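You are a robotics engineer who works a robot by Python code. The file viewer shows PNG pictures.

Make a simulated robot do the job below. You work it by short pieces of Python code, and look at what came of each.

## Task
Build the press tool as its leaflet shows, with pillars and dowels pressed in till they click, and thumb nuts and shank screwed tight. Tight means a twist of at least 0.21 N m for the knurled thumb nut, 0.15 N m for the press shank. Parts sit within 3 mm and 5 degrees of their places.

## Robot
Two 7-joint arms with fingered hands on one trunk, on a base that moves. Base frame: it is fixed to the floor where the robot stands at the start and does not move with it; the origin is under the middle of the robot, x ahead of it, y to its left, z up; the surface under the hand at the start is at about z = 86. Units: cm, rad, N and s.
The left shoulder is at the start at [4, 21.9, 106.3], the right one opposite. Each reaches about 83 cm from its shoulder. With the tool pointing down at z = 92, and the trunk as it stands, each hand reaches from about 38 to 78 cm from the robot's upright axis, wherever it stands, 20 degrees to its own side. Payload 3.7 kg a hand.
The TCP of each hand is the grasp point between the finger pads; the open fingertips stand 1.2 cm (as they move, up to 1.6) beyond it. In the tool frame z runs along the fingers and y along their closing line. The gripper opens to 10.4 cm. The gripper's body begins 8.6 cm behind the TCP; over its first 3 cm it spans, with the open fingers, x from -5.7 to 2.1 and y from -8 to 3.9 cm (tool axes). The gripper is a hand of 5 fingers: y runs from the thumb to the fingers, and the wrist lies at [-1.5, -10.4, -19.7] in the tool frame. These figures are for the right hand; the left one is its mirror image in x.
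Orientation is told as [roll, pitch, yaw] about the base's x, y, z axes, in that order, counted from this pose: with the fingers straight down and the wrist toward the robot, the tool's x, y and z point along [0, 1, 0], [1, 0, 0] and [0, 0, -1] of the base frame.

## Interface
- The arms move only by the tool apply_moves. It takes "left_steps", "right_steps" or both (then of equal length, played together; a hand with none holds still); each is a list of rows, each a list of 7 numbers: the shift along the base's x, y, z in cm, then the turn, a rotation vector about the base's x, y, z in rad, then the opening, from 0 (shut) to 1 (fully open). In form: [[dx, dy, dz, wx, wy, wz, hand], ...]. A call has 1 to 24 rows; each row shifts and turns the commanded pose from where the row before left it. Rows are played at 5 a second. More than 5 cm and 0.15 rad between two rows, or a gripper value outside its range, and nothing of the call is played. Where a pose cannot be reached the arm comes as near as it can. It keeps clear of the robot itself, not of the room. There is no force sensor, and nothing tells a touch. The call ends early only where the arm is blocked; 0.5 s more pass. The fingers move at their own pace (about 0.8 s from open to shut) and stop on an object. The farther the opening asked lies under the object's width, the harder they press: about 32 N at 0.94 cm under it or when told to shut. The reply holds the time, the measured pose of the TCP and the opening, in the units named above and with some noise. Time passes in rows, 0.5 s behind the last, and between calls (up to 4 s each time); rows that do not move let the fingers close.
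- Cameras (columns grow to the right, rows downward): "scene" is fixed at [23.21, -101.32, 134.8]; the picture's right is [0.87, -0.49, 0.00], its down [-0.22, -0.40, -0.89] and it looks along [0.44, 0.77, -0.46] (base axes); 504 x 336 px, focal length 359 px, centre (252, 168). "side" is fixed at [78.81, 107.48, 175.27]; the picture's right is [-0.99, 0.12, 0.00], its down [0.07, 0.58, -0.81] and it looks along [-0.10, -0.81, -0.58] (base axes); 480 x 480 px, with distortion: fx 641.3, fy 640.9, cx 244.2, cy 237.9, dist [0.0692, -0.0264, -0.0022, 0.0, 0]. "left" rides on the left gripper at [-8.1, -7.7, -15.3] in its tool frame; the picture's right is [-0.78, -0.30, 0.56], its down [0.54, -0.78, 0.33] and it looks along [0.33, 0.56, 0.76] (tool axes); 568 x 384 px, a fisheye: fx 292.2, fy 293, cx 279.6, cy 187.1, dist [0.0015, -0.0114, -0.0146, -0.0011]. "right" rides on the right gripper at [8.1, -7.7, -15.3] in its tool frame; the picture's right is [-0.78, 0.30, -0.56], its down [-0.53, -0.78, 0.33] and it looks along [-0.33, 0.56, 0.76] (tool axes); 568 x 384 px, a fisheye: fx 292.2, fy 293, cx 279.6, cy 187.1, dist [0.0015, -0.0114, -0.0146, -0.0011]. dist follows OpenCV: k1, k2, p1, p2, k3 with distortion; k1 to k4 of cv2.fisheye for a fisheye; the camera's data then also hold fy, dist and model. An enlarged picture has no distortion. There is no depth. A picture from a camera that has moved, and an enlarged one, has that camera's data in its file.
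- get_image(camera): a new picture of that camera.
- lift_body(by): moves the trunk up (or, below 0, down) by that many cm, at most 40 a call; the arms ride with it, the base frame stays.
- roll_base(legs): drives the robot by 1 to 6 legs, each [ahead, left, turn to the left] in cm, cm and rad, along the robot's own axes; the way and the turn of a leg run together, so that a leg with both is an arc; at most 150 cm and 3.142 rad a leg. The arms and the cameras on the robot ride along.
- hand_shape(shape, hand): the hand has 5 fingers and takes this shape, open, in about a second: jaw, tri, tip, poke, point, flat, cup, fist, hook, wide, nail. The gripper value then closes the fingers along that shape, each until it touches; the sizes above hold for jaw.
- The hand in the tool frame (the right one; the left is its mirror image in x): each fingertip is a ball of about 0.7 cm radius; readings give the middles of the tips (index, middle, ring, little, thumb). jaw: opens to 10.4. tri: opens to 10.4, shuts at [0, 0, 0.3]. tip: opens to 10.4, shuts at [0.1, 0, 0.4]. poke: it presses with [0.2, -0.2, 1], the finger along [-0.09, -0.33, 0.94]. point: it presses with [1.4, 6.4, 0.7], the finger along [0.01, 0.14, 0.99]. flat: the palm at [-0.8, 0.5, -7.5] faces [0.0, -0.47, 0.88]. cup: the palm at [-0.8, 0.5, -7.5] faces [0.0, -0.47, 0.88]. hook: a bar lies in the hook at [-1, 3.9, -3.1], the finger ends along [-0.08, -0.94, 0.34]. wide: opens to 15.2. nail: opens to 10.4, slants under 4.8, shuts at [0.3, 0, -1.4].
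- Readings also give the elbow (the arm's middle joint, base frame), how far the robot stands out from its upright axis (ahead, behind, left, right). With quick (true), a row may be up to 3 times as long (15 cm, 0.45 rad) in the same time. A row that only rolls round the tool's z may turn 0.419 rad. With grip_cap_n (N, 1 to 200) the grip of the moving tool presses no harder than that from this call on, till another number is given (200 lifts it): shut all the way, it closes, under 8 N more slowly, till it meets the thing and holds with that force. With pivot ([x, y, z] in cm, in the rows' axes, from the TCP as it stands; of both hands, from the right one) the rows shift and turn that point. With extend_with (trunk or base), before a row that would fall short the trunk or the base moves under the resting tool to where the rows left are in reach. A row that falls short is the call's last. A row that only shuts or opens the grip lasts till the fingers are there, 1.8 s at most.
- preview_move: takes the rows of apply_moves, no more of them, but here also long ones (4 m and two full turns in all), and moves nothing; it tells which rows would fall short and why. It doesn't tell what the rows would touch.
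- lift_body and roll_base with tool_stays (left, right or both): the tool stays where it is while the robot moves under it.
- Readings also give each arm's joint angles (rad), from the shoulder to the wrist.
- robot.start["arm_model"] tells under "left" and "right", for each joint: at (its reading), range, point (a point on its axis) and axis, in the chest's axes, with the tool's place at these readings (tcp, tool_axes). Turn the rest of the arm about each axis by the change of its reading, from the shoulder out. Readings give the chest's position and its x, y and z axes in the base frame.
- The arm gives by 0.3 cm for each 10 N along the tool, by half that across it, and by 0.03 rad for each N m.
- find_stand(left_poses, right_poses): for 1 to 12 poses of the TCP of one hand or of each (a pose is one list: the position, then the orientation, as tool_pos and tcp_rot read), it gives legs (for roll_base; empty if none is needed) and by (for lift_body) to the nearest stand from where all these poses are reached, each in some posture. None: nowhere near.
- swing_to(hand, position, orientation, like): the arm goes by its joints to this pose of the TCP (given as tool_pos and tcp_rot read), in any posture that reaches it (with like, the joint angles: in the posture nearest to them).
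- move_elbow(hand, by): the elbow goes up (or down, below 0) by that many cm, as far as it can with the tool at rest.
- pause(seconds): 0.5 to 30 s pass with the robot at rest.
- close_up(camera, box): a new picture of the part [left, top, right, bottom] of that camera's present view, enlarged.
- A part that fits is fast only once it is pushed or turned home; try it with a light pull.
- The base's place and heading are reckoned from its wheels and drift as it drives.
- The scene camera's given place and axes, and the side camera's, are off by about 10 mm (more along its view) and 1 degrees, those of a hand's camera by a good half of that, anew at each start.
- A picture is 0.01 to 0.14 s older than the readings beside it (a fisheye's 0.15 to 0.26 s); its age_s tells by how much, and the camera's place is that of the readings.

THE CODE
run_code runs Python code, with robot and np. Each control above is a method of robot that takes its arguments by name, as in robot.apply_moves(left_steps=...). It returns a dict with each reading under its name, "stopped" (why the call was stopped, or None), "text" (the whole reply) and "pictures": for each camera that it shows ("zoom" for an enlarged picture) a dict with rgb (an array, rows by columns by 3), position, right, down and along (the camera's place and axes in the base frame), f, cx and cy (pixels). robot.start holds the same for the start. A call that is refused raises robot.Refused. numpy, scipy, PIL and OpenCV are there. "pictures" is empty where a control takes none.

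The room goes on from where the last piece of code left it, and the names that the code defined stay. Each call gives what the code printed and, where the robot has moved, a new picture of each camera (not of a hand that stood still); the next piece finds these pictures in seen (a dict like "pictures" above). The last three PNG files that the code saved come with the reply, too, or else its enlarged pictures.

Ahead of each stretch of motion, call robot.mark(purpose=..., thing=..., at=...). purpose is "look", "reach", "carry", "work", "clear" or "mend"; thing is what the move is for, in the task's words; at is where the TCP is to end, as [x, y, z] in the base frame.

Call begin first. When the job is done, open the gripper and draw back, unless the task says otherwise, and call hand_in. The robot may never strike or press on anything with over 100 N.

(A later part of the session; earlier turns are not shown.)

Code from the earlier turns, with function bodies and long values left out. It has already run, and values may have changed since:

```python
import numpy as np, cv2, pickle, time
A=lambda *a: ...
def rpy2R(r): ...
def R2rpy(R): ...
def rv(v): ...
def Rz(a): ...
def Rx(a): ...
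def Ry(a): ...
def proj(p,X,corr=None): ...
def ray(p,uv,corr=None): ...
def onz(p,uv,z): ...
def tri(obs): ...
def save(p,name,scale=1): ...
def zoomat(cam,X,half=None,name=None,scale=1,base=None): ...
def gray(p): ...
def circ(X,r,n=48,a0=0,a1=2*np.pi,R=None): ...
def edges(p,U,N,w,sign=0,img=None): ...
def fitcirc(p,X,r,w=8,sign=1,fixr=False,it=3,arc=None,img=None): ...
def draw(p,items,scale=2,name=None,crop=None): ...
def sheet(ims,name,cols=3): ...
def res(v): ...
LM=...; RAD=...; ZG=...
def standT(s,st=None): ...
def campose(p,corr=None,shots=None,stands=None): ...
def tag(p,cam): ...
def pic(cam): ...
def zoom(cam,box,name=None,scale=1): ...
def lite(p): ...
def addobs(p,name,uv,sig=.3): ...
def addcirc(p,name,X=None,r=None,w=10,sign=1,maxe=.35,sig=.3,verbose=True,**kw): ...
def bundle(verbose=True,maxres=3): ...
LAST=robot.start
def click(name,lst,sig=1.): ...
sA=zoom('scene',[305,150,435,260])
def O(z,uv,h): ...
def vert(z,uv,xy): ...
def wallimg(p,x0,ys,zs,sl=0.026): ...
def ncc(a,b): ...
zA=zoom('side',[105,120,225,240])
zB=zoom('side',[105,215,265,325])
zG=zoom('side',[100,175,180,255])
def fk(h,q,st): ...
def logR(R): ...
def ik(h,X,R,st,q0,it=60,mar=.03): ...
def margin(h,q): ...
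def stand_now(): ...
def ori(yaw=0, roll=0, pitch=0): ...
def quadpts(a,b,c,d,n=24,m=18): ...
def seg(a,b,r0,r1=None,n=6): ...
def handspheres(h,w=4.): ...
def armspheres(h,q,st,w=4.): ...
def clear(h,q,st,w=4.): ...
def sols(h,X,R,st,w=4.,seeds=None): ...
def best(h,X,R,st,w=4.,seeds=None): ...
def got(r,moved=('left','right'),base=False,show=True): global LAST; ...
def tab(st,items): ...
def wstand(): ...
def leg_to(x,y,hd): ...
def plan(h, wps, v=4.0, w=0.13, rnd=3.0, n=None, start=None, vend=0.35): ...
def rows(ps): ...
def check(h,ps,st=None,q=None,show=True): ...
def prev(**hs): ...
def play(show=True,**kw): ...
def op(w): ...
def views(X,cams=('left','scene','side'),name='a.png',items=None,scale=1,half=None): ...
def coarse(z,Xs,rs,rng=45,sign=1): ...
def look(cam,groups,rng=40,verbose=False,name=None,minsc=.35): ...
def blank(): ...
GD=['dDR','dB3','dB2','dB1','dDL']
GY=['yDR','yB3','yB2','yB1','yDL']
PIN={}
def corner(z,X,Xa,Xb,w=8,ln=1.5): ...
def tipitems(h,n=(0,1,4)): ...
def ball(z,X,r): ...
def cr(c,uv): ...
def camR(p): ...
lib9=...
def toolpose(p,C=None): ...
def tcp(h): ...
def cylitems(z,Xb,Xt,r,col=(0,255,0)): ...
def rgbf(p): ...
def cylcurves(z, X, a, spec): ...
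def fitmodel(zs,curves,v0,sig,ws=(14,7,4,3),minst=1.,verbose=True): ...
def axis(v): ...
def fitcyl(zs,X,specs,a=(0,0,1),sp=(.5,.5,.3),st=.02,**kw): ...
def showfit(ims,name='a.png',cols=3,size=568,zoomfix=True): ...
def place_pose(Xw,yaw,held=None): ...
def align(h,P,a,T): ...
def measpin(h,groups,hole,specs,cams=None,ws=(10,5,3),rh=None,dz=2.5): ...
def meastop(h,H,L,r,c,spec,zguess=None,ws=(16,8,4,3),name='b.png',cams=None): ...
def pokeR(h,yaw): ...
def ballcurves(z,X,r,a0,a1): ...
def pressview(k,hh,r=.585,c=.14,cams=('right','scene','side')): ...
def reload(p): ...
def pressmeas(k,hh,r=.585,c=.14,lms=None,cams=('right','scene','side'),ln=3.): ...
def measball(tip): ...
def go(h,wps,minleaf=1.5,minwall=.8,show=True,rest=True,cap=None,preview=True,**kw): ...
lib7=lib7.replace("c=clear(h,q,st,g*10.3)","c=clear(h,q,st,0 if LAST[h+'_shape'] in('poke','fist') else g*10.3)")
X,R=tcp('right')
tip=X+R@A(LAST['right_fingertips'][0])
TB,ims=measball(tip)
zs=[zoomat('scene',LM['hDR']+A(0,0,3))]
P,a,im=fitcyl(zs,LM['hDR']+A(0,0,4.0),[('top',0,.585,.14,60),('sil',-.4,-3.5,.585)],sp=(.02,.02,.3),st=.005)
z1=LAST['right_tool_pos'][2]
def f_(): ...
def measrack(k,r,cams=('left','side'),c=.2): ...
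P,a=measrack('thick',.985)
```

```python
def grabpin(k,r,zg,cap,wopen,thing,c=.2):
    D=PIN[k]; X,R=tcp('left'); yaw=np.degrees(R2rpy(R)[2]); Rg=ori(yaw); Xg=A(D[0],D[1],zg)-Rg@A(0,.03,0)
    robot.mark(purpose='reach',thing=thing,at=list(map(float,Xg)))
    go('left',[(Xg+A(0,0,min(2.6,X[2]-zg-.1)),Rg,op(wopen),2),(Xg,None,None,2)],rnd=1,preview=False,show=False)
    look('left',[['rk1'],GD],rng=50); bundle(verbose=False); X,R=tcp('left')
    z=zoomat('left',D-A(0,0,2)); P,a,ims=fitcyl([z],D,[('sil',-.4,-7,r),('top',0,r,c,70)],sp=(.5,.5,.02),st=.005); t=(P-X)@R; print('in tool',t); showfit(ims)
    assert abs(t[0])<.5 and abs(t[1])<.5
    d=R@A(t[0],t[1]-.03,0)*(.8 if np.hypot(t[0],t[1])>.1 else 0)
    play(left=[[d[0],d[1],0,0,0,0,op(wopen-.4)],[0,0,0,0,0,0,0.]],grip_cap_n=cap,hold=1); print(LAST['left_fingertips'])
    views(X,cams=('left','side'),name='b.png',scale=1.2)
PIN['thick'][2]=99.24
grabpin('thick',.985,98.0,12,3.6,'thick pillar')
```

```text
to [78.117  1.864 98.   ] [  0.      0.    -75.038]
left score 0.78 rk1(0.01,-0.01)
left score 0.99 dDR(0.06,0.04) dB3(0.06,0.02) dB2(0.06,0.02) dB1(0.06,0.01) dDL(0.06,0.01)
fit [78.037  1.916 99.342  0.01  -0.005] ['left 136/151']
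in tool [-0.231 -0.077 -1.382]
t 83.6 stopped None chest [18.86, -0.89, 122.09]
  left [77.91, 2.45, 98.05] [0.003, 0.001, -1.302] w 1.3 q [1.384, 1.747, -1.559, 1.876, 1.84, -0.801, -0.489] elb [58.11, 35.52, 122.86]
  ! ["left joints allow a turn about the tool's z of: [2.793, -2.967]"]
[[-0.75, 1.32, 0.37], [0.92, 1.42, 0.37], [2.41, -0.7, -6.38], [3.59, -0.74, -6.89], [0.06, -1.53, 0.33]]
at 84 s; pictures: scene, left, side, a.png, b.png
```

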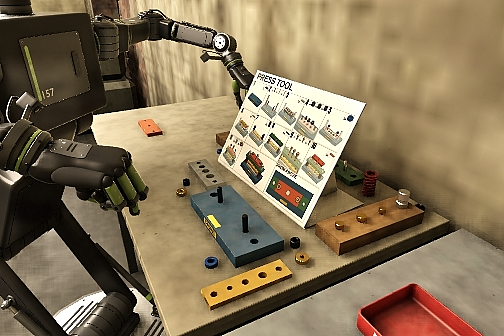

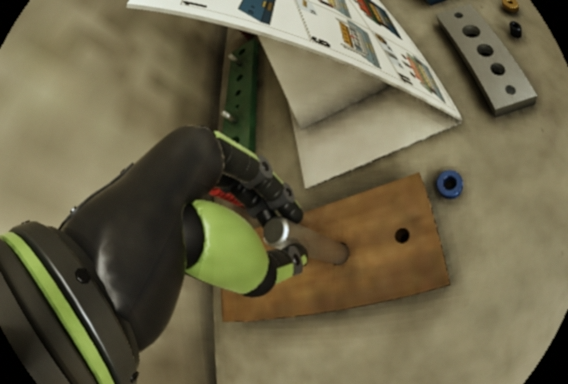

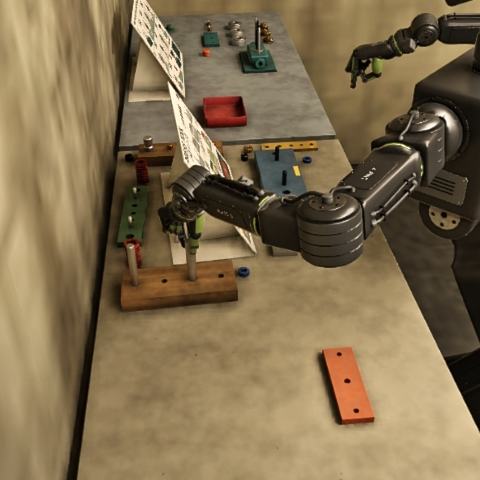

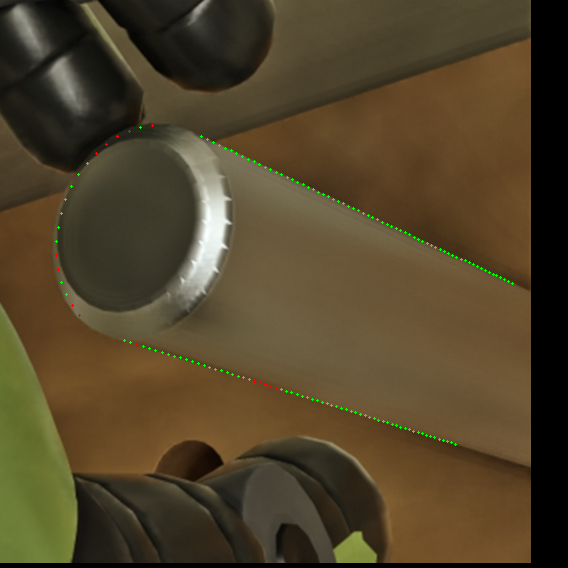

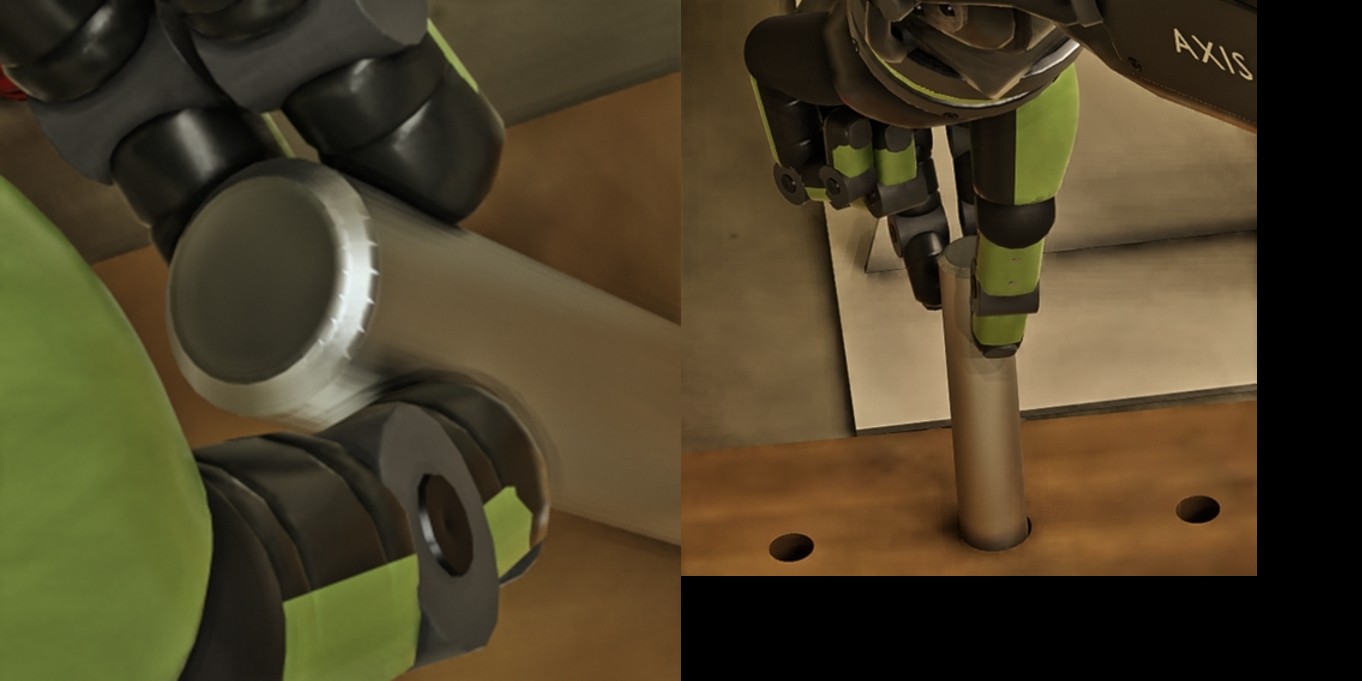

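```python
robot.mark(purpose='carry',thing='thick pillar',at=[52.1,-30.1,100.6])
X,R=tcp('left'); go('left',[(X+A(0,0,2.8),None,None,1.),(X+A(0,0,5.5),None,None,2)],rnd=0,preview=False); print(LAST['left_fingertips'])
look('left',[['rk1'],GD],rng=50); bundle(verbose=False); X,R=tcp('left')
Z={c:zoomat(c,X-A(0,0,6 if c=='left' else 7)) for c in('left','side')}
P,a,ims=fitcyl(list(Z.values()),X+A(0,0,-11.1),[[('sil',.4,7.5,.985),('bot',0,.985,.2,60),('top',12.4,.985,.2,60)],[('sil',.4,9,.985),('bot',0,.985,.2,40)]],sp=(.5,.5,.5),st=.05,ws=(20,10,5,3)); showfit(ims,size=800); print((P-X)@R,a@R)
```

```text
left 5 rows {'leaf': (5.3, 5), 'wall': (14.97, 0), 'chest': (18.66, 5), 'armz': (112.79, 0), '-err': (-0.02, 1), 'jm': (0.62, 5)} q [ 1.451  1.759 -1.432  1.897  1.84  -0.981 -0.414] elb [ 58.472  35.347 122.803]
to [ 77.969   1.865 103.57 ] [  0.127  -0.014 -75.074]
t 85.5 stopped None chest [18.88, -0.89, 122.09]
  left [78.03, 2.51, 103.77] [0.003, 0.001, -1.302] w 1.26 q [1.435, 1.761, -1.415, 1.883, 1.852, -0.983, -0.431] elb [58.05, 35.65, 122.86]
  ! ["left joints allow a turn about the tool's z of: [2.793, -3.142]"]
[[-0.75, 1.32, 0.37], [0.92, 1.42, 0.37], [2.48, -0.54, -6.45], [3.66, -0.61, -7.05], [0.06, -1.53, 0.33]]
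left score 0.91 rk1(-0.06,0.07)
left score 1.00 dDR(-0.11,0.07) dB3(-0.10,0.07) dB2(-0.10,0.07) dB1(-0.09,0.08) dDL(-0.08,0.08)
fit [78.122  1.854 92.42   0.012  0.005] ['left 90/174', 'side 182/183']
[-0.057  0.073 11.204] [ 0.015 -0.002 -1.   ]
at 86 s; pictures: scene, left, side, a.png
```

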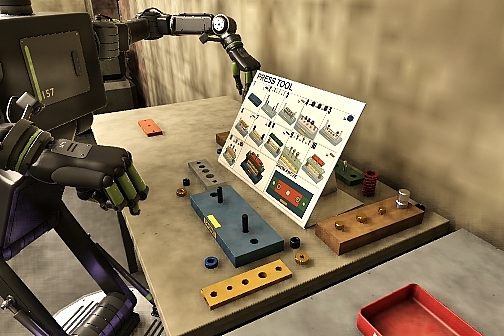

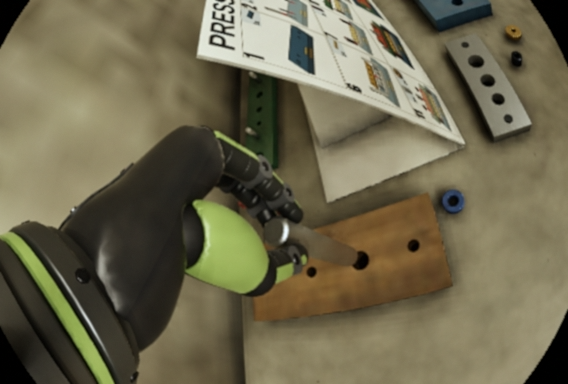

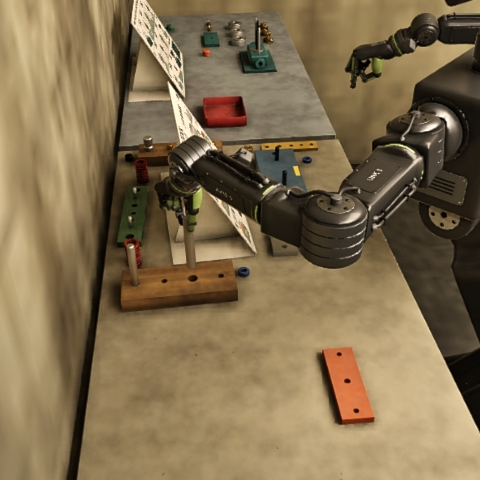

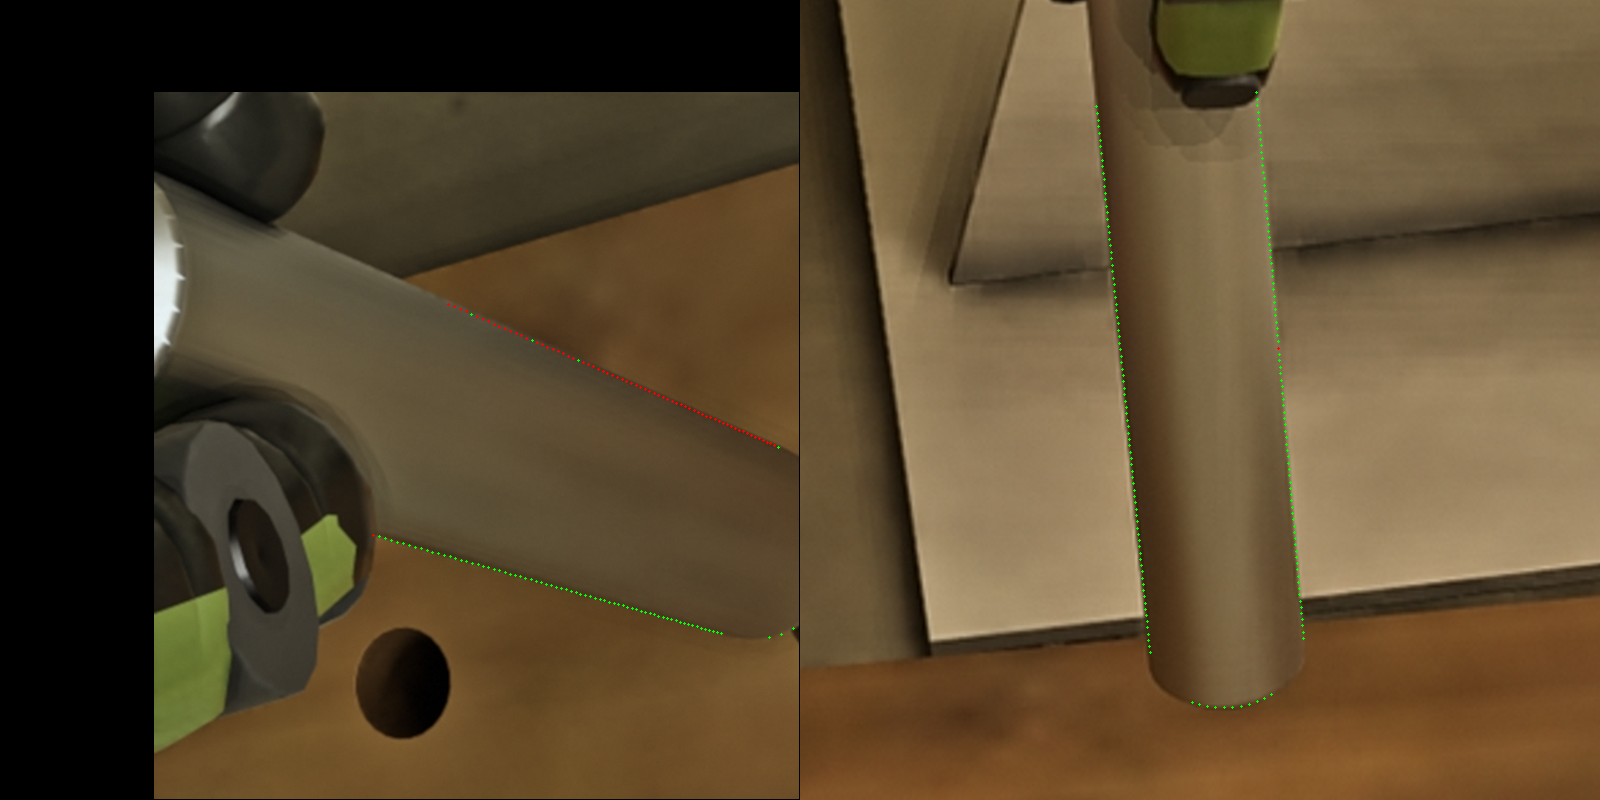

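```python
HELD=dict(p=(P-X)@R,a=a@R)
Xp,Rp=place_pose(LM['hPL']+A(0,0,.8),-75)
go('left',[((67,2,105),ori(-95),None),((59.5,-11,105),ori(-98),None),(Xp+A(.5,2.5,3.5),Rp,None),(Xp+A(0,0,1.5),None,None,2),(Xp,None,None,1.2)],rnd=5,v=3.2); print(LAST['left_fingertips'])
SPP=lambda r,L:[[('sil',.4,7.5,r),('bot',0,r,.2,60)],[('sil',.4,9,r)]]
P,a=measpin('left',[['hPR'],GY,['dDR','dB3']],LM['hPL'],SPP(1.,12.5),ws=(20,10,5,3),rh=1.03,dz=4)
```

```text
left 18 rows {'leaf': (5.2, 6), 'wall': (14.81, 0), 'chest': (13.09, 18), 'armz': (112.97, 18), '-err': (-0.01, 18), 'jm': (0.15, 10)} q [ 1.439  0.638 -1.481  2.12   0.929 -1.305  1.048] elb [ 68.508   3.31  118.771]
to [ 51.96  -30.104 100.787] [  0.875   0.088 -74.999]
preview: ['every row is in reach']
t 90.6 stopped None chest [18.73, -1.08, 122.37]
  left [52.16, -29.64, 100.71] [0.014, 0.008, -1.299] w 1.25 q [1.473, 0.658, -1.527, 2.135, 0.937, -1.271, 1.072] elb [68.58, 3.8, 120.3]
  ! ["left joints allow a turn about the tool's z of: [3.665, -2.094]"]
[[-0.76, 1.21, 0.38], [0.92, 1.42, 0.37], [2.45, -0.42, -6.53], [3.71, -0.44, -6.95], [0.06, -1.53, 0.33]]
left score 0.99 hPR(0.13,0.04)
left score 1.00 yDR(0.13,0.06) yB3(0.13,0.05) yB2(0.13,0.04) yB1(0.13,0.04) yDL(0.12,0.03)
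left score 0.99 dDR(0.11,0.07) dB3(0.10,0.07)
fit [ 51.827 -29.973  89.59    0.016  -0.001] ['left 145/158', 'scene 146/172']
off [-0.257  0.155  0.806] tilt [ 0.016 -0.001] held [-0.138  0.072 11.04 ] [ 0.026 -0.001 -1.   ] tcp [ 51.843 -29.968 100.631]
at 91 s; pictures: scene, left, side, a.png
```

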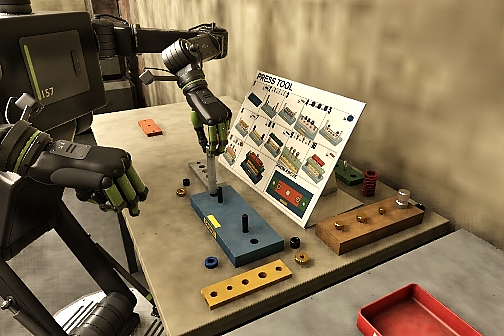

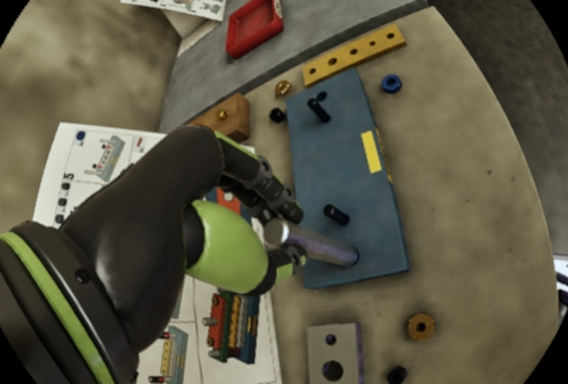

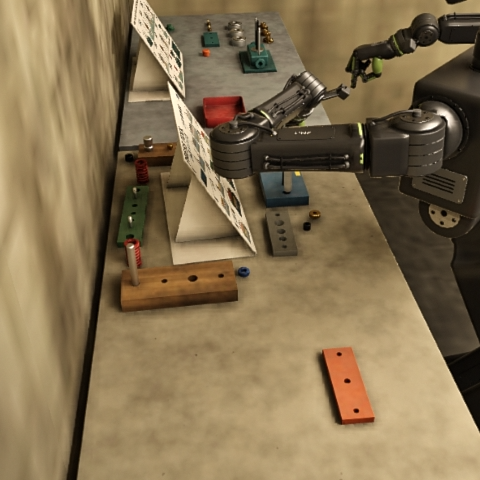

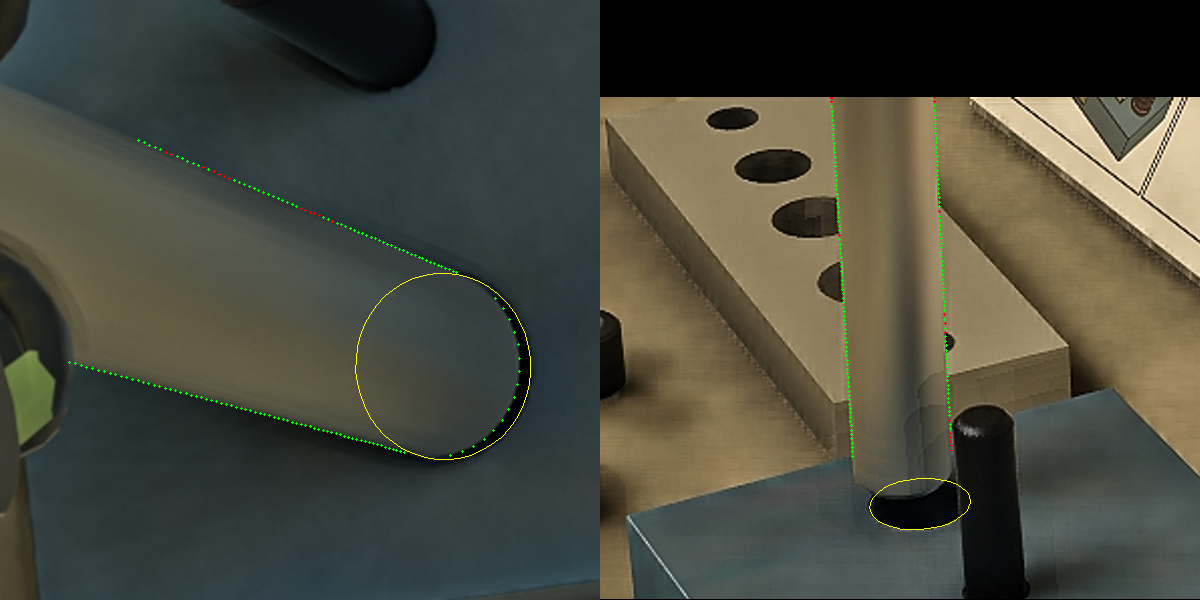

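```python
def insertpin(P,a,hole,groups,specs,rh,thing,dz=4,depth=1.6):
    Xn,Rn=align('left',P,a,LM[hole]+A(0,0,.35)); play(left=plan('left',[(Xn,Rn,None,.5)],rnd=0,n=2),show=False)
    P,a=measpin('left',groups,LM[hole],specs,rh=rh,dz=dz); o=P-LM[hole]
    if np.hypot(*o[:2])>.22 or np.hypot(*a[:2])>.03: print('not yet'); return P,a,False
    robot.mark(purpose='work',thing=thing,at=list(map(float,tcp('left')[0]-A(0,0,o[2]+depth))))
    z0=LAST['left_tool_pos'][2]; k=.8
    play(left=[[-k*o[0],-k*o[1],-(o[2]-.2),0,0,0,0],[0,0,-.2,0,0,0,0],[0,0,-.25,0,0,0,0],[0,0,-.3,0,0,0,0]]); print('moved',LAST['left_tool_pos'][2]-z0,'of',-o[2]-.55)
    P,a=measpin('left',groups,LM[hole],[[('sil',1.5,specs[0][0][2],specs[0][0][3])],[('sil',1.5,specs[1][0][2],specs[0][0][3])]],rh=rh,dz=dz)
    return P,a,True
P,a,ok=insertpin(P,a,'hPL',[['hPR'],GY,['dDR','dB3']],SPP(1.,12.5),1.03,'thick pillar')
```

```text
left score 0.99 hPR(-0.13,-0.02)
left score 0.99 yDR(-0.13,-0.03) yB3(-0.13,-0.03) yB2(-0.13,-0.04) yB1(-0.13,-0.05) yDL(-0.13,-0.06)
left score 0.99 dDR(-0.14,-0.02) dB3(-0.14,-0.03)
fit [ 52.113 -30.192  88.991   0.001   0.003] ['left 149/158', 'scene 148/172']
off [ 0.027 -0.065  0.206] tilt [0.001 0.003] held [-0.184  0.099 11.166] [ 0.032 -0.002 -1.   ] tcp [ 51.943 -30.134 100.158]
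t 93.5 stopped None chest [18.73, -1.07, 122.37]
  left [52.29, -29.81, 99.46] [0.031, -0.002, -1.298] w 1.19 q [1.45, 0.648, -1.546, 2.128, 0.885, -1.269, 1.079] elb [68.12, 3.97, 119.23]
  ! ["left joints allow a turn about the tool's z of: [3.665, -2.094]"]
moved -0.7800000000000011 of -0.7579886376825471
left score 0.99 hPR(-0.03,0.21)
left score 0.99 yDR(-0.04,0.22) yB3(-0.03,0.21) yB2(-0.02,0.21) yB1(-0.02,0.21) yDL(-0.01,0.21)
left score 0.99 dDR(-0.02,0.16) dB3(-0.02,0.15)
fit [ 52.137 -30.168  88.258  -0.005  -0.007] ['left 109/120', 'scene 131/150']
off [ 0.053 -0.04  -0.525] tilt [-0.005 -0.007] held [-0.149  0.033 11.167] [ 0.024  0.006 -1.   ] tcp [ 51.946 -30.184  99.425]
at 94 s; pictures: scene, left, side, a.png
```

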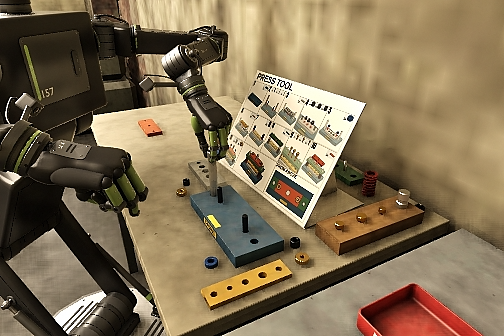

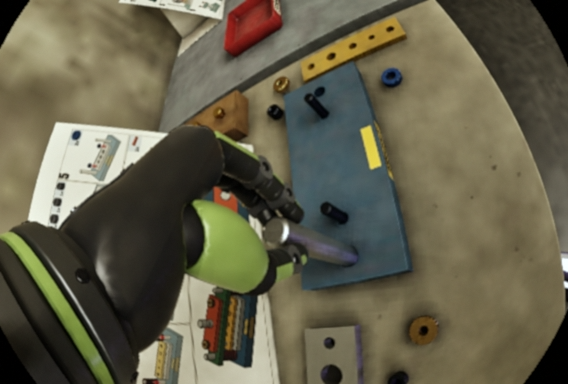

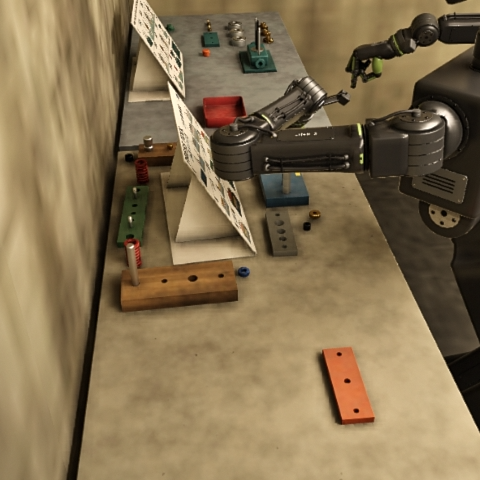

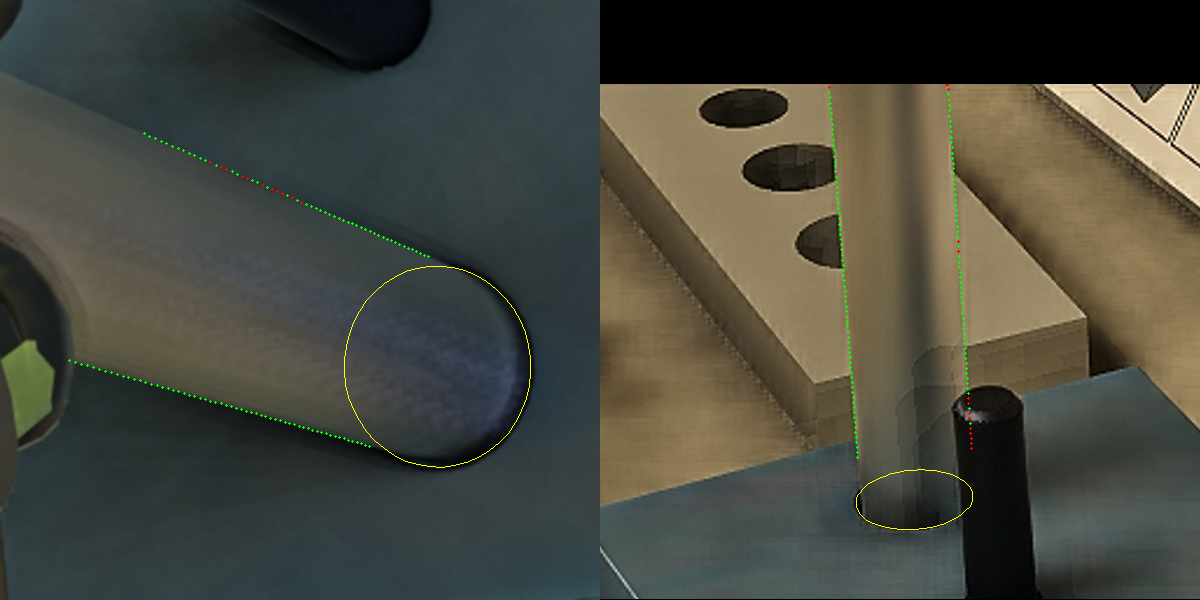

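```python
z0=LAST['left_tool_pos'][2]
play(left=[[0.02,0.03,-.3,0,0,0,0]]+[[0,0,-.4,0,0,0,0]]*3+[[0,0,-.3,0,0,0,0]]*3,grip_cap_n=18); print('moved',LAST['left_tool_pos'][2]-z0,'of -2.4',LAST['left_fingertips'])
def piltop(h,hole,r,zg,groups,cams=None):
    if groups: look(h,groups); bundle(verbose=False)
    H=LM[hole]; zs=[zoomat(c,H+A(0,0,zg-2 if c==h else zg-4)) for c in (cams or (h,'scene'))]
    P,a,ims=fitcyl(zs,H+A(0,0,zg),[[('top',0,r,.2,70),('all',0,r-.2),('sil',-4.5,-7,r)],[('sil',-3.5,-8,r)]],sp=(.15,.15,1),st=.02,ws=(20,10,5,3)); print('top',P-H,'tilt',a[:2]); showfit(ims,size=600); return P
P=piltop('left','hPL',1.,10.7,[['hPR'],GY,['dDR','dB3']])
```

```text
t 95.6 stopped None chest [18.62, -0.77, 122.48]
  left [52.06, -29.68, 98.02] [0.03, -0.01, -1.3] w 1.24 q [1.41, 0.648, -1.562, 2.121, 0.829, -1.246, 1.087] elb [68.12, 4.04, 118.28]
  ! ["left joints allow a turn about the tool's z of: [3.665, -2.094]"]
moved -1.4599999999999937 of -2.4 [[-0.85, 1.1, 0.31], [0.91, 1.26, 0.26], [2.45, -0.42, -6.53], [3.71, -0.44, -6.95], [0.04, -1.28, 0.3]]
left score 1.00 hPR(-0.01,-0.11)
left score 0.99 yDR(0.00,-0.14) yB3(-0.00,-0.14) yB2(-0.01,-0.14) yB1(-0.01,-0.14) yDL(-0.01,-0.14)
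left score 0.87 dDR(-0.03,-0.09)
fit [ 51.994 -30.244  99.246  -0.006  -0.01 ] ['left 99/119', 'scene 87/90']
top [-0.087 -0.116 10.465] tilt [-0.006 -0.01 ]
at 96 s; pictures: scene, left, side, a.png
```

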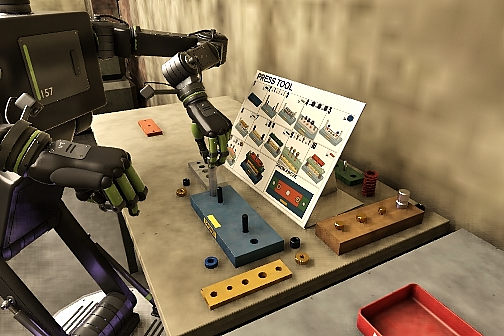

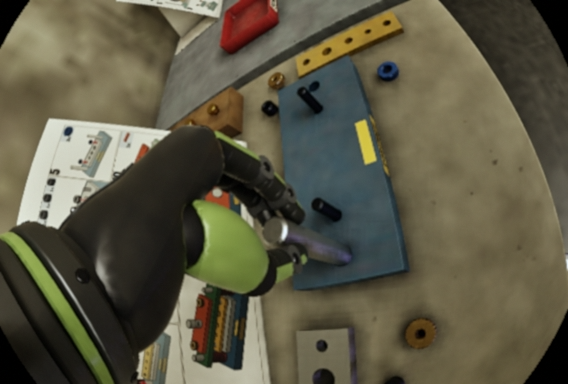

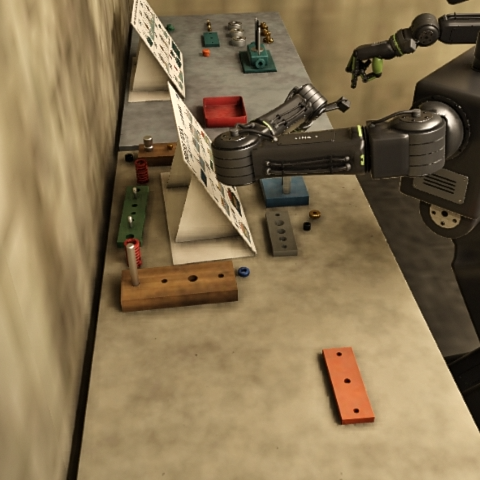

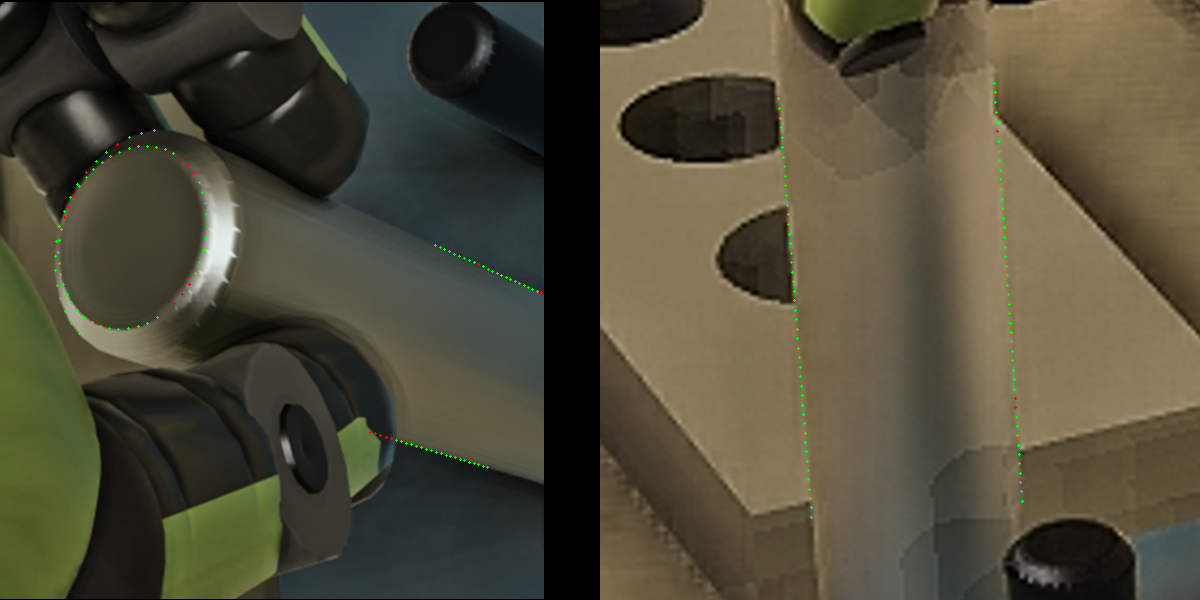

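```python
z0=LAST['left_tool_pos'][2]
play(left=[[0,0,.5,0,0,0,0],[0,0,.45,0,0,0,0],[0,0,.25,0,0,0,0],[0,0,.15,0,0,0,0]]); print('moved',LAST['left_tool_pos'][2]-z0,'of 1.35',LAST['left_fingertips'])
P=piltop('left','hPL',1.,10.5,[['hPR'],GY,['dDR','dB3']])
```

```text
t 97.4 stopped None chest [18.83, -1.18, 122.42]
  left [52.23, -29.78, 98.05] [0.032, 0.0, -1.297] w 1.14 q [1.417, 0.649, -1.557, 2.129, 0.845, -1.264, 1.087] elb [68.02, 3.81, 118.39]
  ! ["left joints allow a turn about the tool's z of: [3.665, -2.094]"]
moved 0.04999999999999716 of 1.35 [[-0.94, 1.19, 0.43], [1.04, 1.35, 0.41], [2.45, -0.42, -6.53], [3.71, -0.44, -6.95], [0.04, -1.28, 0.3]]
left score 0.99 hPR(0.05,-0.27)
left score 0.99 yDR(0.05,-0.31) yB3(0.04,-0.31) yB2(0.03,-0.30) yB1(0.02,-0.30) yDL(0.01,-0.29)
left score 0.96 dDR(0.06,-0.21)
fit [ 52.107 -30.161  99.243   0.001  -0.003] ['left 99/119', 'scene 86/90']
top [ 0.024 -0.033 10.46 ] tilt [ 0.001 -0.003]
at 98 s; pictures: scene, side, a.png
```

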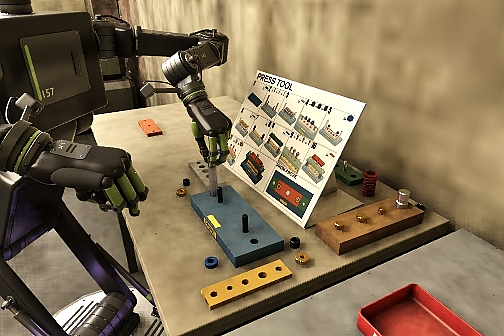

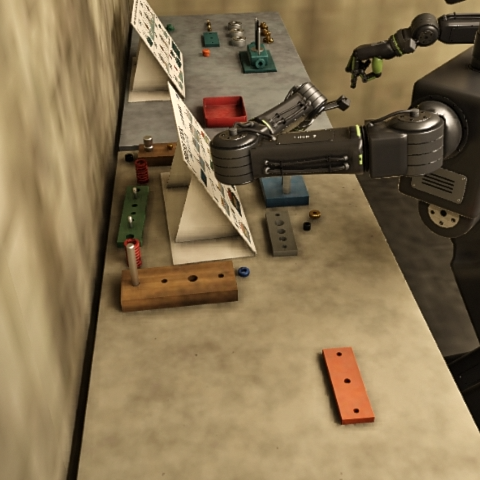

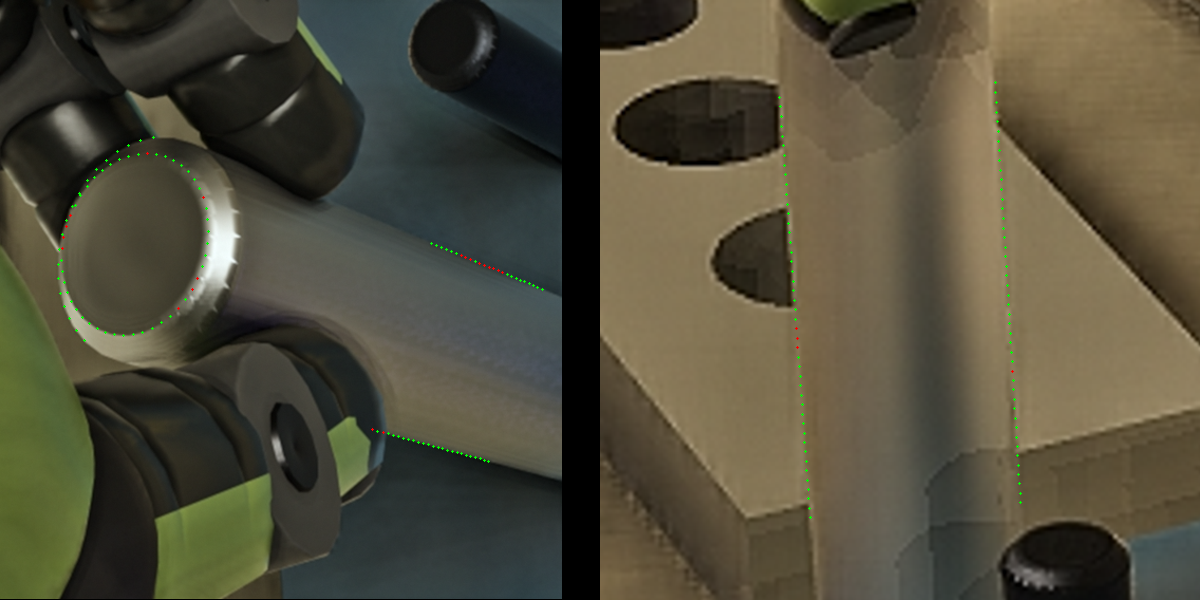

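```python
def release(h,dz=0.,w=3.6,thing=''):
    X,R=tcp(h); robot.mark(purpose='clear',thing=thing,at=list(map(float,X+A(0,0,5))))
    play(**{h:[[0,0,dz,0,0,0,0],[0,0,0,0,0,0,op(w)],[0,0,0,0,0,0,op(w)]]},rest=False,show=False)
release('left',-.35,3.6,'thick pillar')
def f_():
    X,R=tcp('left'); D=PIN['thin']; robot.mark(purpose='reach',thing='thin pillar',at=[float(D[0]),float(D[1]),98.])
    go('left',[(X+A(0,0,4.5),None,None,2.5),((59.5,-12,104),ori(-98),None),((70,3,105),ori(-88),None),((84,3.5,105),ori(-68),op(3.2)),((D[0],D[1],104),ori(-65),None),((D[0],D[1],101.6),None,None,2)],rnd=4)
f_()
look('left',[GD,['rk1']],rng=50); bundle(verbose=False)
P,a=measrack('thin',.8)
```

```text
left 19 rows {'leaf': (3.09, 10), 'wall': (2.35, 19), 'chest': (13.01, 0), 'armz': (112.36, 0), '-err': (-0.01, 7), 'jm': (0.17, 6)} q [ 1.447  1.514 -1.47   1.399  1.869 -0.967 -0.519] elb [ 63.619  29.487 121.991]
to [ 90.11    1.731 101.6  ] [  0.   0. -65.]
preview: ['every row is in reach']
t 104.5 stopped None chest [18.88, -0.78, 122.18]
  left [90.41, 2.6, 101.79] [-0.004, 0.002, -1.121] w 2.91 q [1.389, 1.506, -1.395, 1.375, 1.869, -0.986, -0.525] elb [63.17, 30.17, 121.79]
  ! ["left joints allow a turn about the tool's z of: [1.222, -3.316]"]
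left ['dDR', 'dB3', 'dB2', 'dB1', 'dDL'] out of view
left score 0.99 rk1(-0.06,0.01)
fit [90.138  1.77  99.194  0.001 -0.024] ['left 47/191', 'side 175/191']
pin [90.138  1.77  99.194] [ 0.001 -0.024  1.   ] in tool [-0.288 -0.001  2.556]
at 105 s; pictures: scene, left, side, a.png
```

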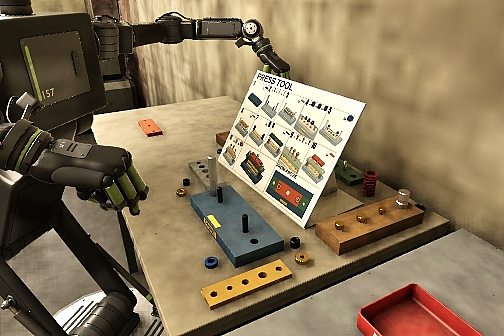

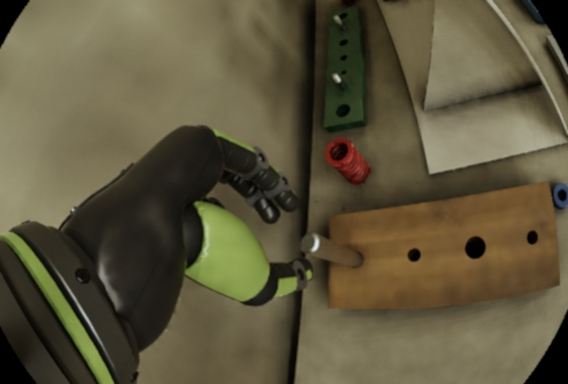

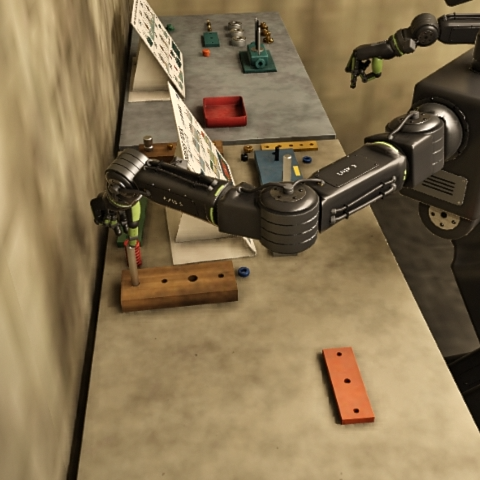

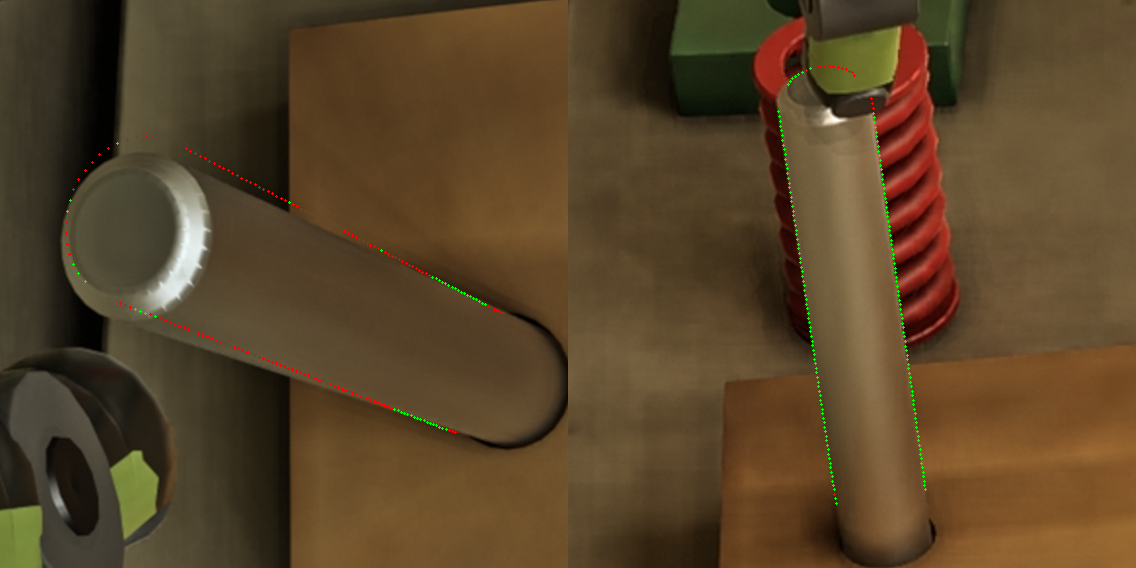

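```python
def newlm(name,X,r,cams,rng=25,extra=()):
    LM[name]=A(X); RAD[name]=r
    for z in [zoomat(c,X) for c in cams]+list(extra):
        if z is None: continue
        d,sc=coarse(z,[LM[name]],[r],rng if z['cam'] in('left','right') else rng//3)
        if sc>.6: o=addcirc(z,name,onz(z,proj(z,LM[name])+d,LM[name][2]),r,w=4)
        else: print(name,z['cam'],'low',sc)
zb=LM['rk1'][2]; gz=zb-1.55
newlm('rk2',(78.05,1.8,zb),1.06,('left','side')); newlm('rk3',(84.05,1.8,zb),.655,('left','side')); ZG.append(['rk1','rk2','rk3'])
zG=tag(zG,'side')
for k,uv,z,r in [('gPR',(258,559),zA,.83),('gB3',(236,682),zA,.73),('gB2',(225,745),zA,.58),('gPL',(147,278),zB,1.03)]:
    newlm(k,O(z,uv,gz),r,('left',),extra=[zG] if k!='gPR' else [sA])
sd=bundle()
for k in ['rk1','rk2','rk3','gPL','gB2','gB3','gPR']: print(k,LM[k],sd[k])
PIN['thin']=PIN['thin']+A(.05,.2,0); P,a=measrack('thin',.8)
```

```text
left rk2 [78.079  1.863 89.181] d [0.002 0.002 0.   ] r 1.053 e 0.13 
side rk2 [78.084  1.87  89.181] d [-0.005  0.019  0.   ] r 1.051 e 0.07 
left rk3 [84.09   1.913 89.181] d [-0.003 -0.003  0.   ] r 0.657 e 0.09 
side rk3 [84.093  1.921 89.181] d [0.005 0.015 0.   ] r 0.653 e 0.08 
left gPR [ 90.298 -38.712  87.631] d [ 0.035 -0.039  0.   ] r 0.849 e 0.25 
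scene gPR [ 90.226 -38.72   87.631] d [-0.037 -0.048  0.   ] r 0.851 e 0.09 
left gB3 [ 90.842 -31.309  87.631] d [ 0.014 -0.01   0.   ] r 0.739 e 0.32 
side gB3 [ 90.874 -31.211  87.631] d [ 0.027 -0.04   0.   ] r 0.739 e 0.18 
left gB2 [ 91.105 -27.713  87.631] d [ 0.004 -0.031  0.   ] r 0.586 e 0.32 
side gB2 [ 91.134 -27.613  87.631] d [-0.01  -0.037  0.   ] r 0.59 e 0.23 
left gPL [ 91.851 -17.729  87.631] d [-0.002 -0.002  0.   ] r 1.053 e 0.21 
side gPL [ 91.868 -17.637  87.631] d [-0.006  0.029  0.   ] r 1.048 e 0.29 
scene [  7.409 -11.749   8.034] [ 0.429  0.413 -0.361] sd [0.724 1.885 1.265] [0.204 0.103 0.121]
side [-3.813 -1.943 12.875] [-0.542 -0.007 -0.941] sd [0.488 1.754 1.439] [0.287 0.109 0.153]
left [ 1.213 -7.233 -0.793] [-0.358  0.316 -0.335] sd [1.22  1.131 1.319] [0.05  0.054 0.077]
right [ 3.449 -3.527  6.756] [0.243 0.603 0.424] sd [2.011 1.824 1.708] [0.074 0.073 0.076]
stand 1 [-0.147 -0.242 -0.007] [0.108 0.1   0.002]
median res 0.2022317498460848 n 284
rk1 [72.065  1.823 89.182] [0.11  0.11  0.075]
rk2 [78.073  1.87  89.182] [0.112 0.118 0.075]
rk3 [84.08   1.928 89.182] [0.113 0.126 0.075]
gPL [ 91.863 -17.701  87.583] [0.111 0.14  0.077]
gB2 [ 91.126 -27.673  87.583] [0.114 0.141 0.077]
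gB3 [ 90.866 -31.264  87.583] [0.115 0.141 0.077]
gPR [ 90.325 -38.643  87.583] [0.121 0.141 0.077]
fit [90.108  1.962 99.305 -0.002 -0.001] ['left 182/191', 'side 176/191']
pin [90.108  1.962 99.305] [-0.002 -0.001  1.   ] in tool [-0.238 -0.18   2.424]
at 105 s; pictures: a.png
```

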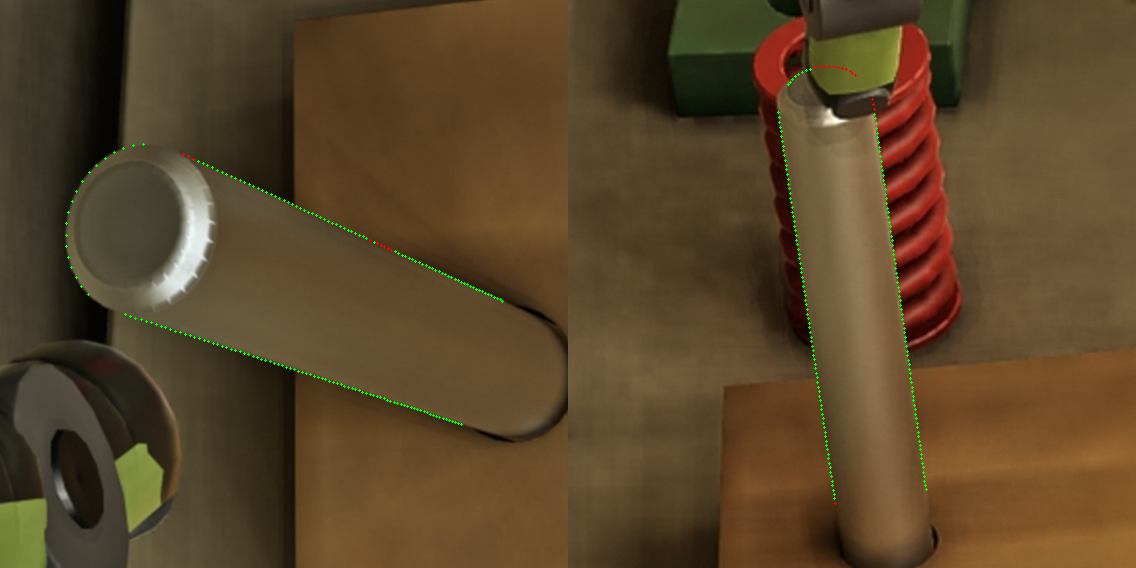

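```python
def grabpin(k,r,zg,cap,wopen,thing,groups,c=.2):
    D=PIN[k]; X,R=tcp('left'); yaw=np.degrees(R2rpy(R)[2]); Rg=ori(yaw); Xg=A(D[0],D[1],zg)-Rg@A(0,.03,0)
    robot.mark(purpose='reach',thing=thing,at=list(map(float,Xg)))
    go('left',[(Xg+A(0,0,min(2.6,X[2]-zg-.1)),Rg,op(wopen),2),(Xg,None,None,2)],rnd=1,preview=False,show=False)
    look('left',groups,rng=50); bundle(verbose=False); X,R=tcp('left')
    z=zoomat('left',D-A(0,0,2)); P,a,ims=fitcyl([z],D,[('sil',-.4,-7,r),('top',0,r,c,70)],sp=(.5,.5,.02),st=.005); t=(P-X)@R; print('in tool',t); showfit(ims)
    assert abs(t[0])<.5 and abs(t[1])<.5
    d=R@A(t[0],t[1]-.03,0)*(.8 if np.hypot(t[0],t[1])>.1 else 0)
    play(left=[[d[0],d[1],0,0,0,0,op(wopen-.4)],[0,0,0,0,0,0,0.]],grip_cap_n=cap,hold=1); print(LAST['left_fingertips'])
    views(X,cams=('left','side'),name='b.png',scale=1.2)
grabpin('thin',.8,98.0,10,3.2,'thin pillar',[['rk2'],['rk3'],['gPL']])
```

```text
to [90.095  1.989 98.   ] [  0.      0.    -64.695]
left score 1.00 rk2(-0.02,-0.09)
left score 1.00 rk3(-0.03,-0.09)
left score 0.99 gPL(-0.05,-0.07)
fit [90.094  1.98  99.308 -0.002  0.001] ['left 141/151']
in tool [ 0.157 -0.064 -1.39 ]
t 108.1 stopped None chest [18.89, -0.78, 122.18]
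  left [90.03, 2.66, 97.99] [-0.001, -0.003, -1.123] w 0.55 q [1.306, 1.511, -1.435, 1.388, 1.913, -0.864, -0.569] elb [63.4, 30.11, 121.39]
  ! ["left joints allow a turn about the tool's z of: [1.222, -3.316]"]
[[-1.02, 0.88, 0.43], [0.89, 1.14, 0.41], [2.47, -0.72, -6.38], [3.66, -0.7, -6.87], [-0.02, -1.08, 0.36]]
at 109 s; pictures: scene, left, side, a.png, b.png
```

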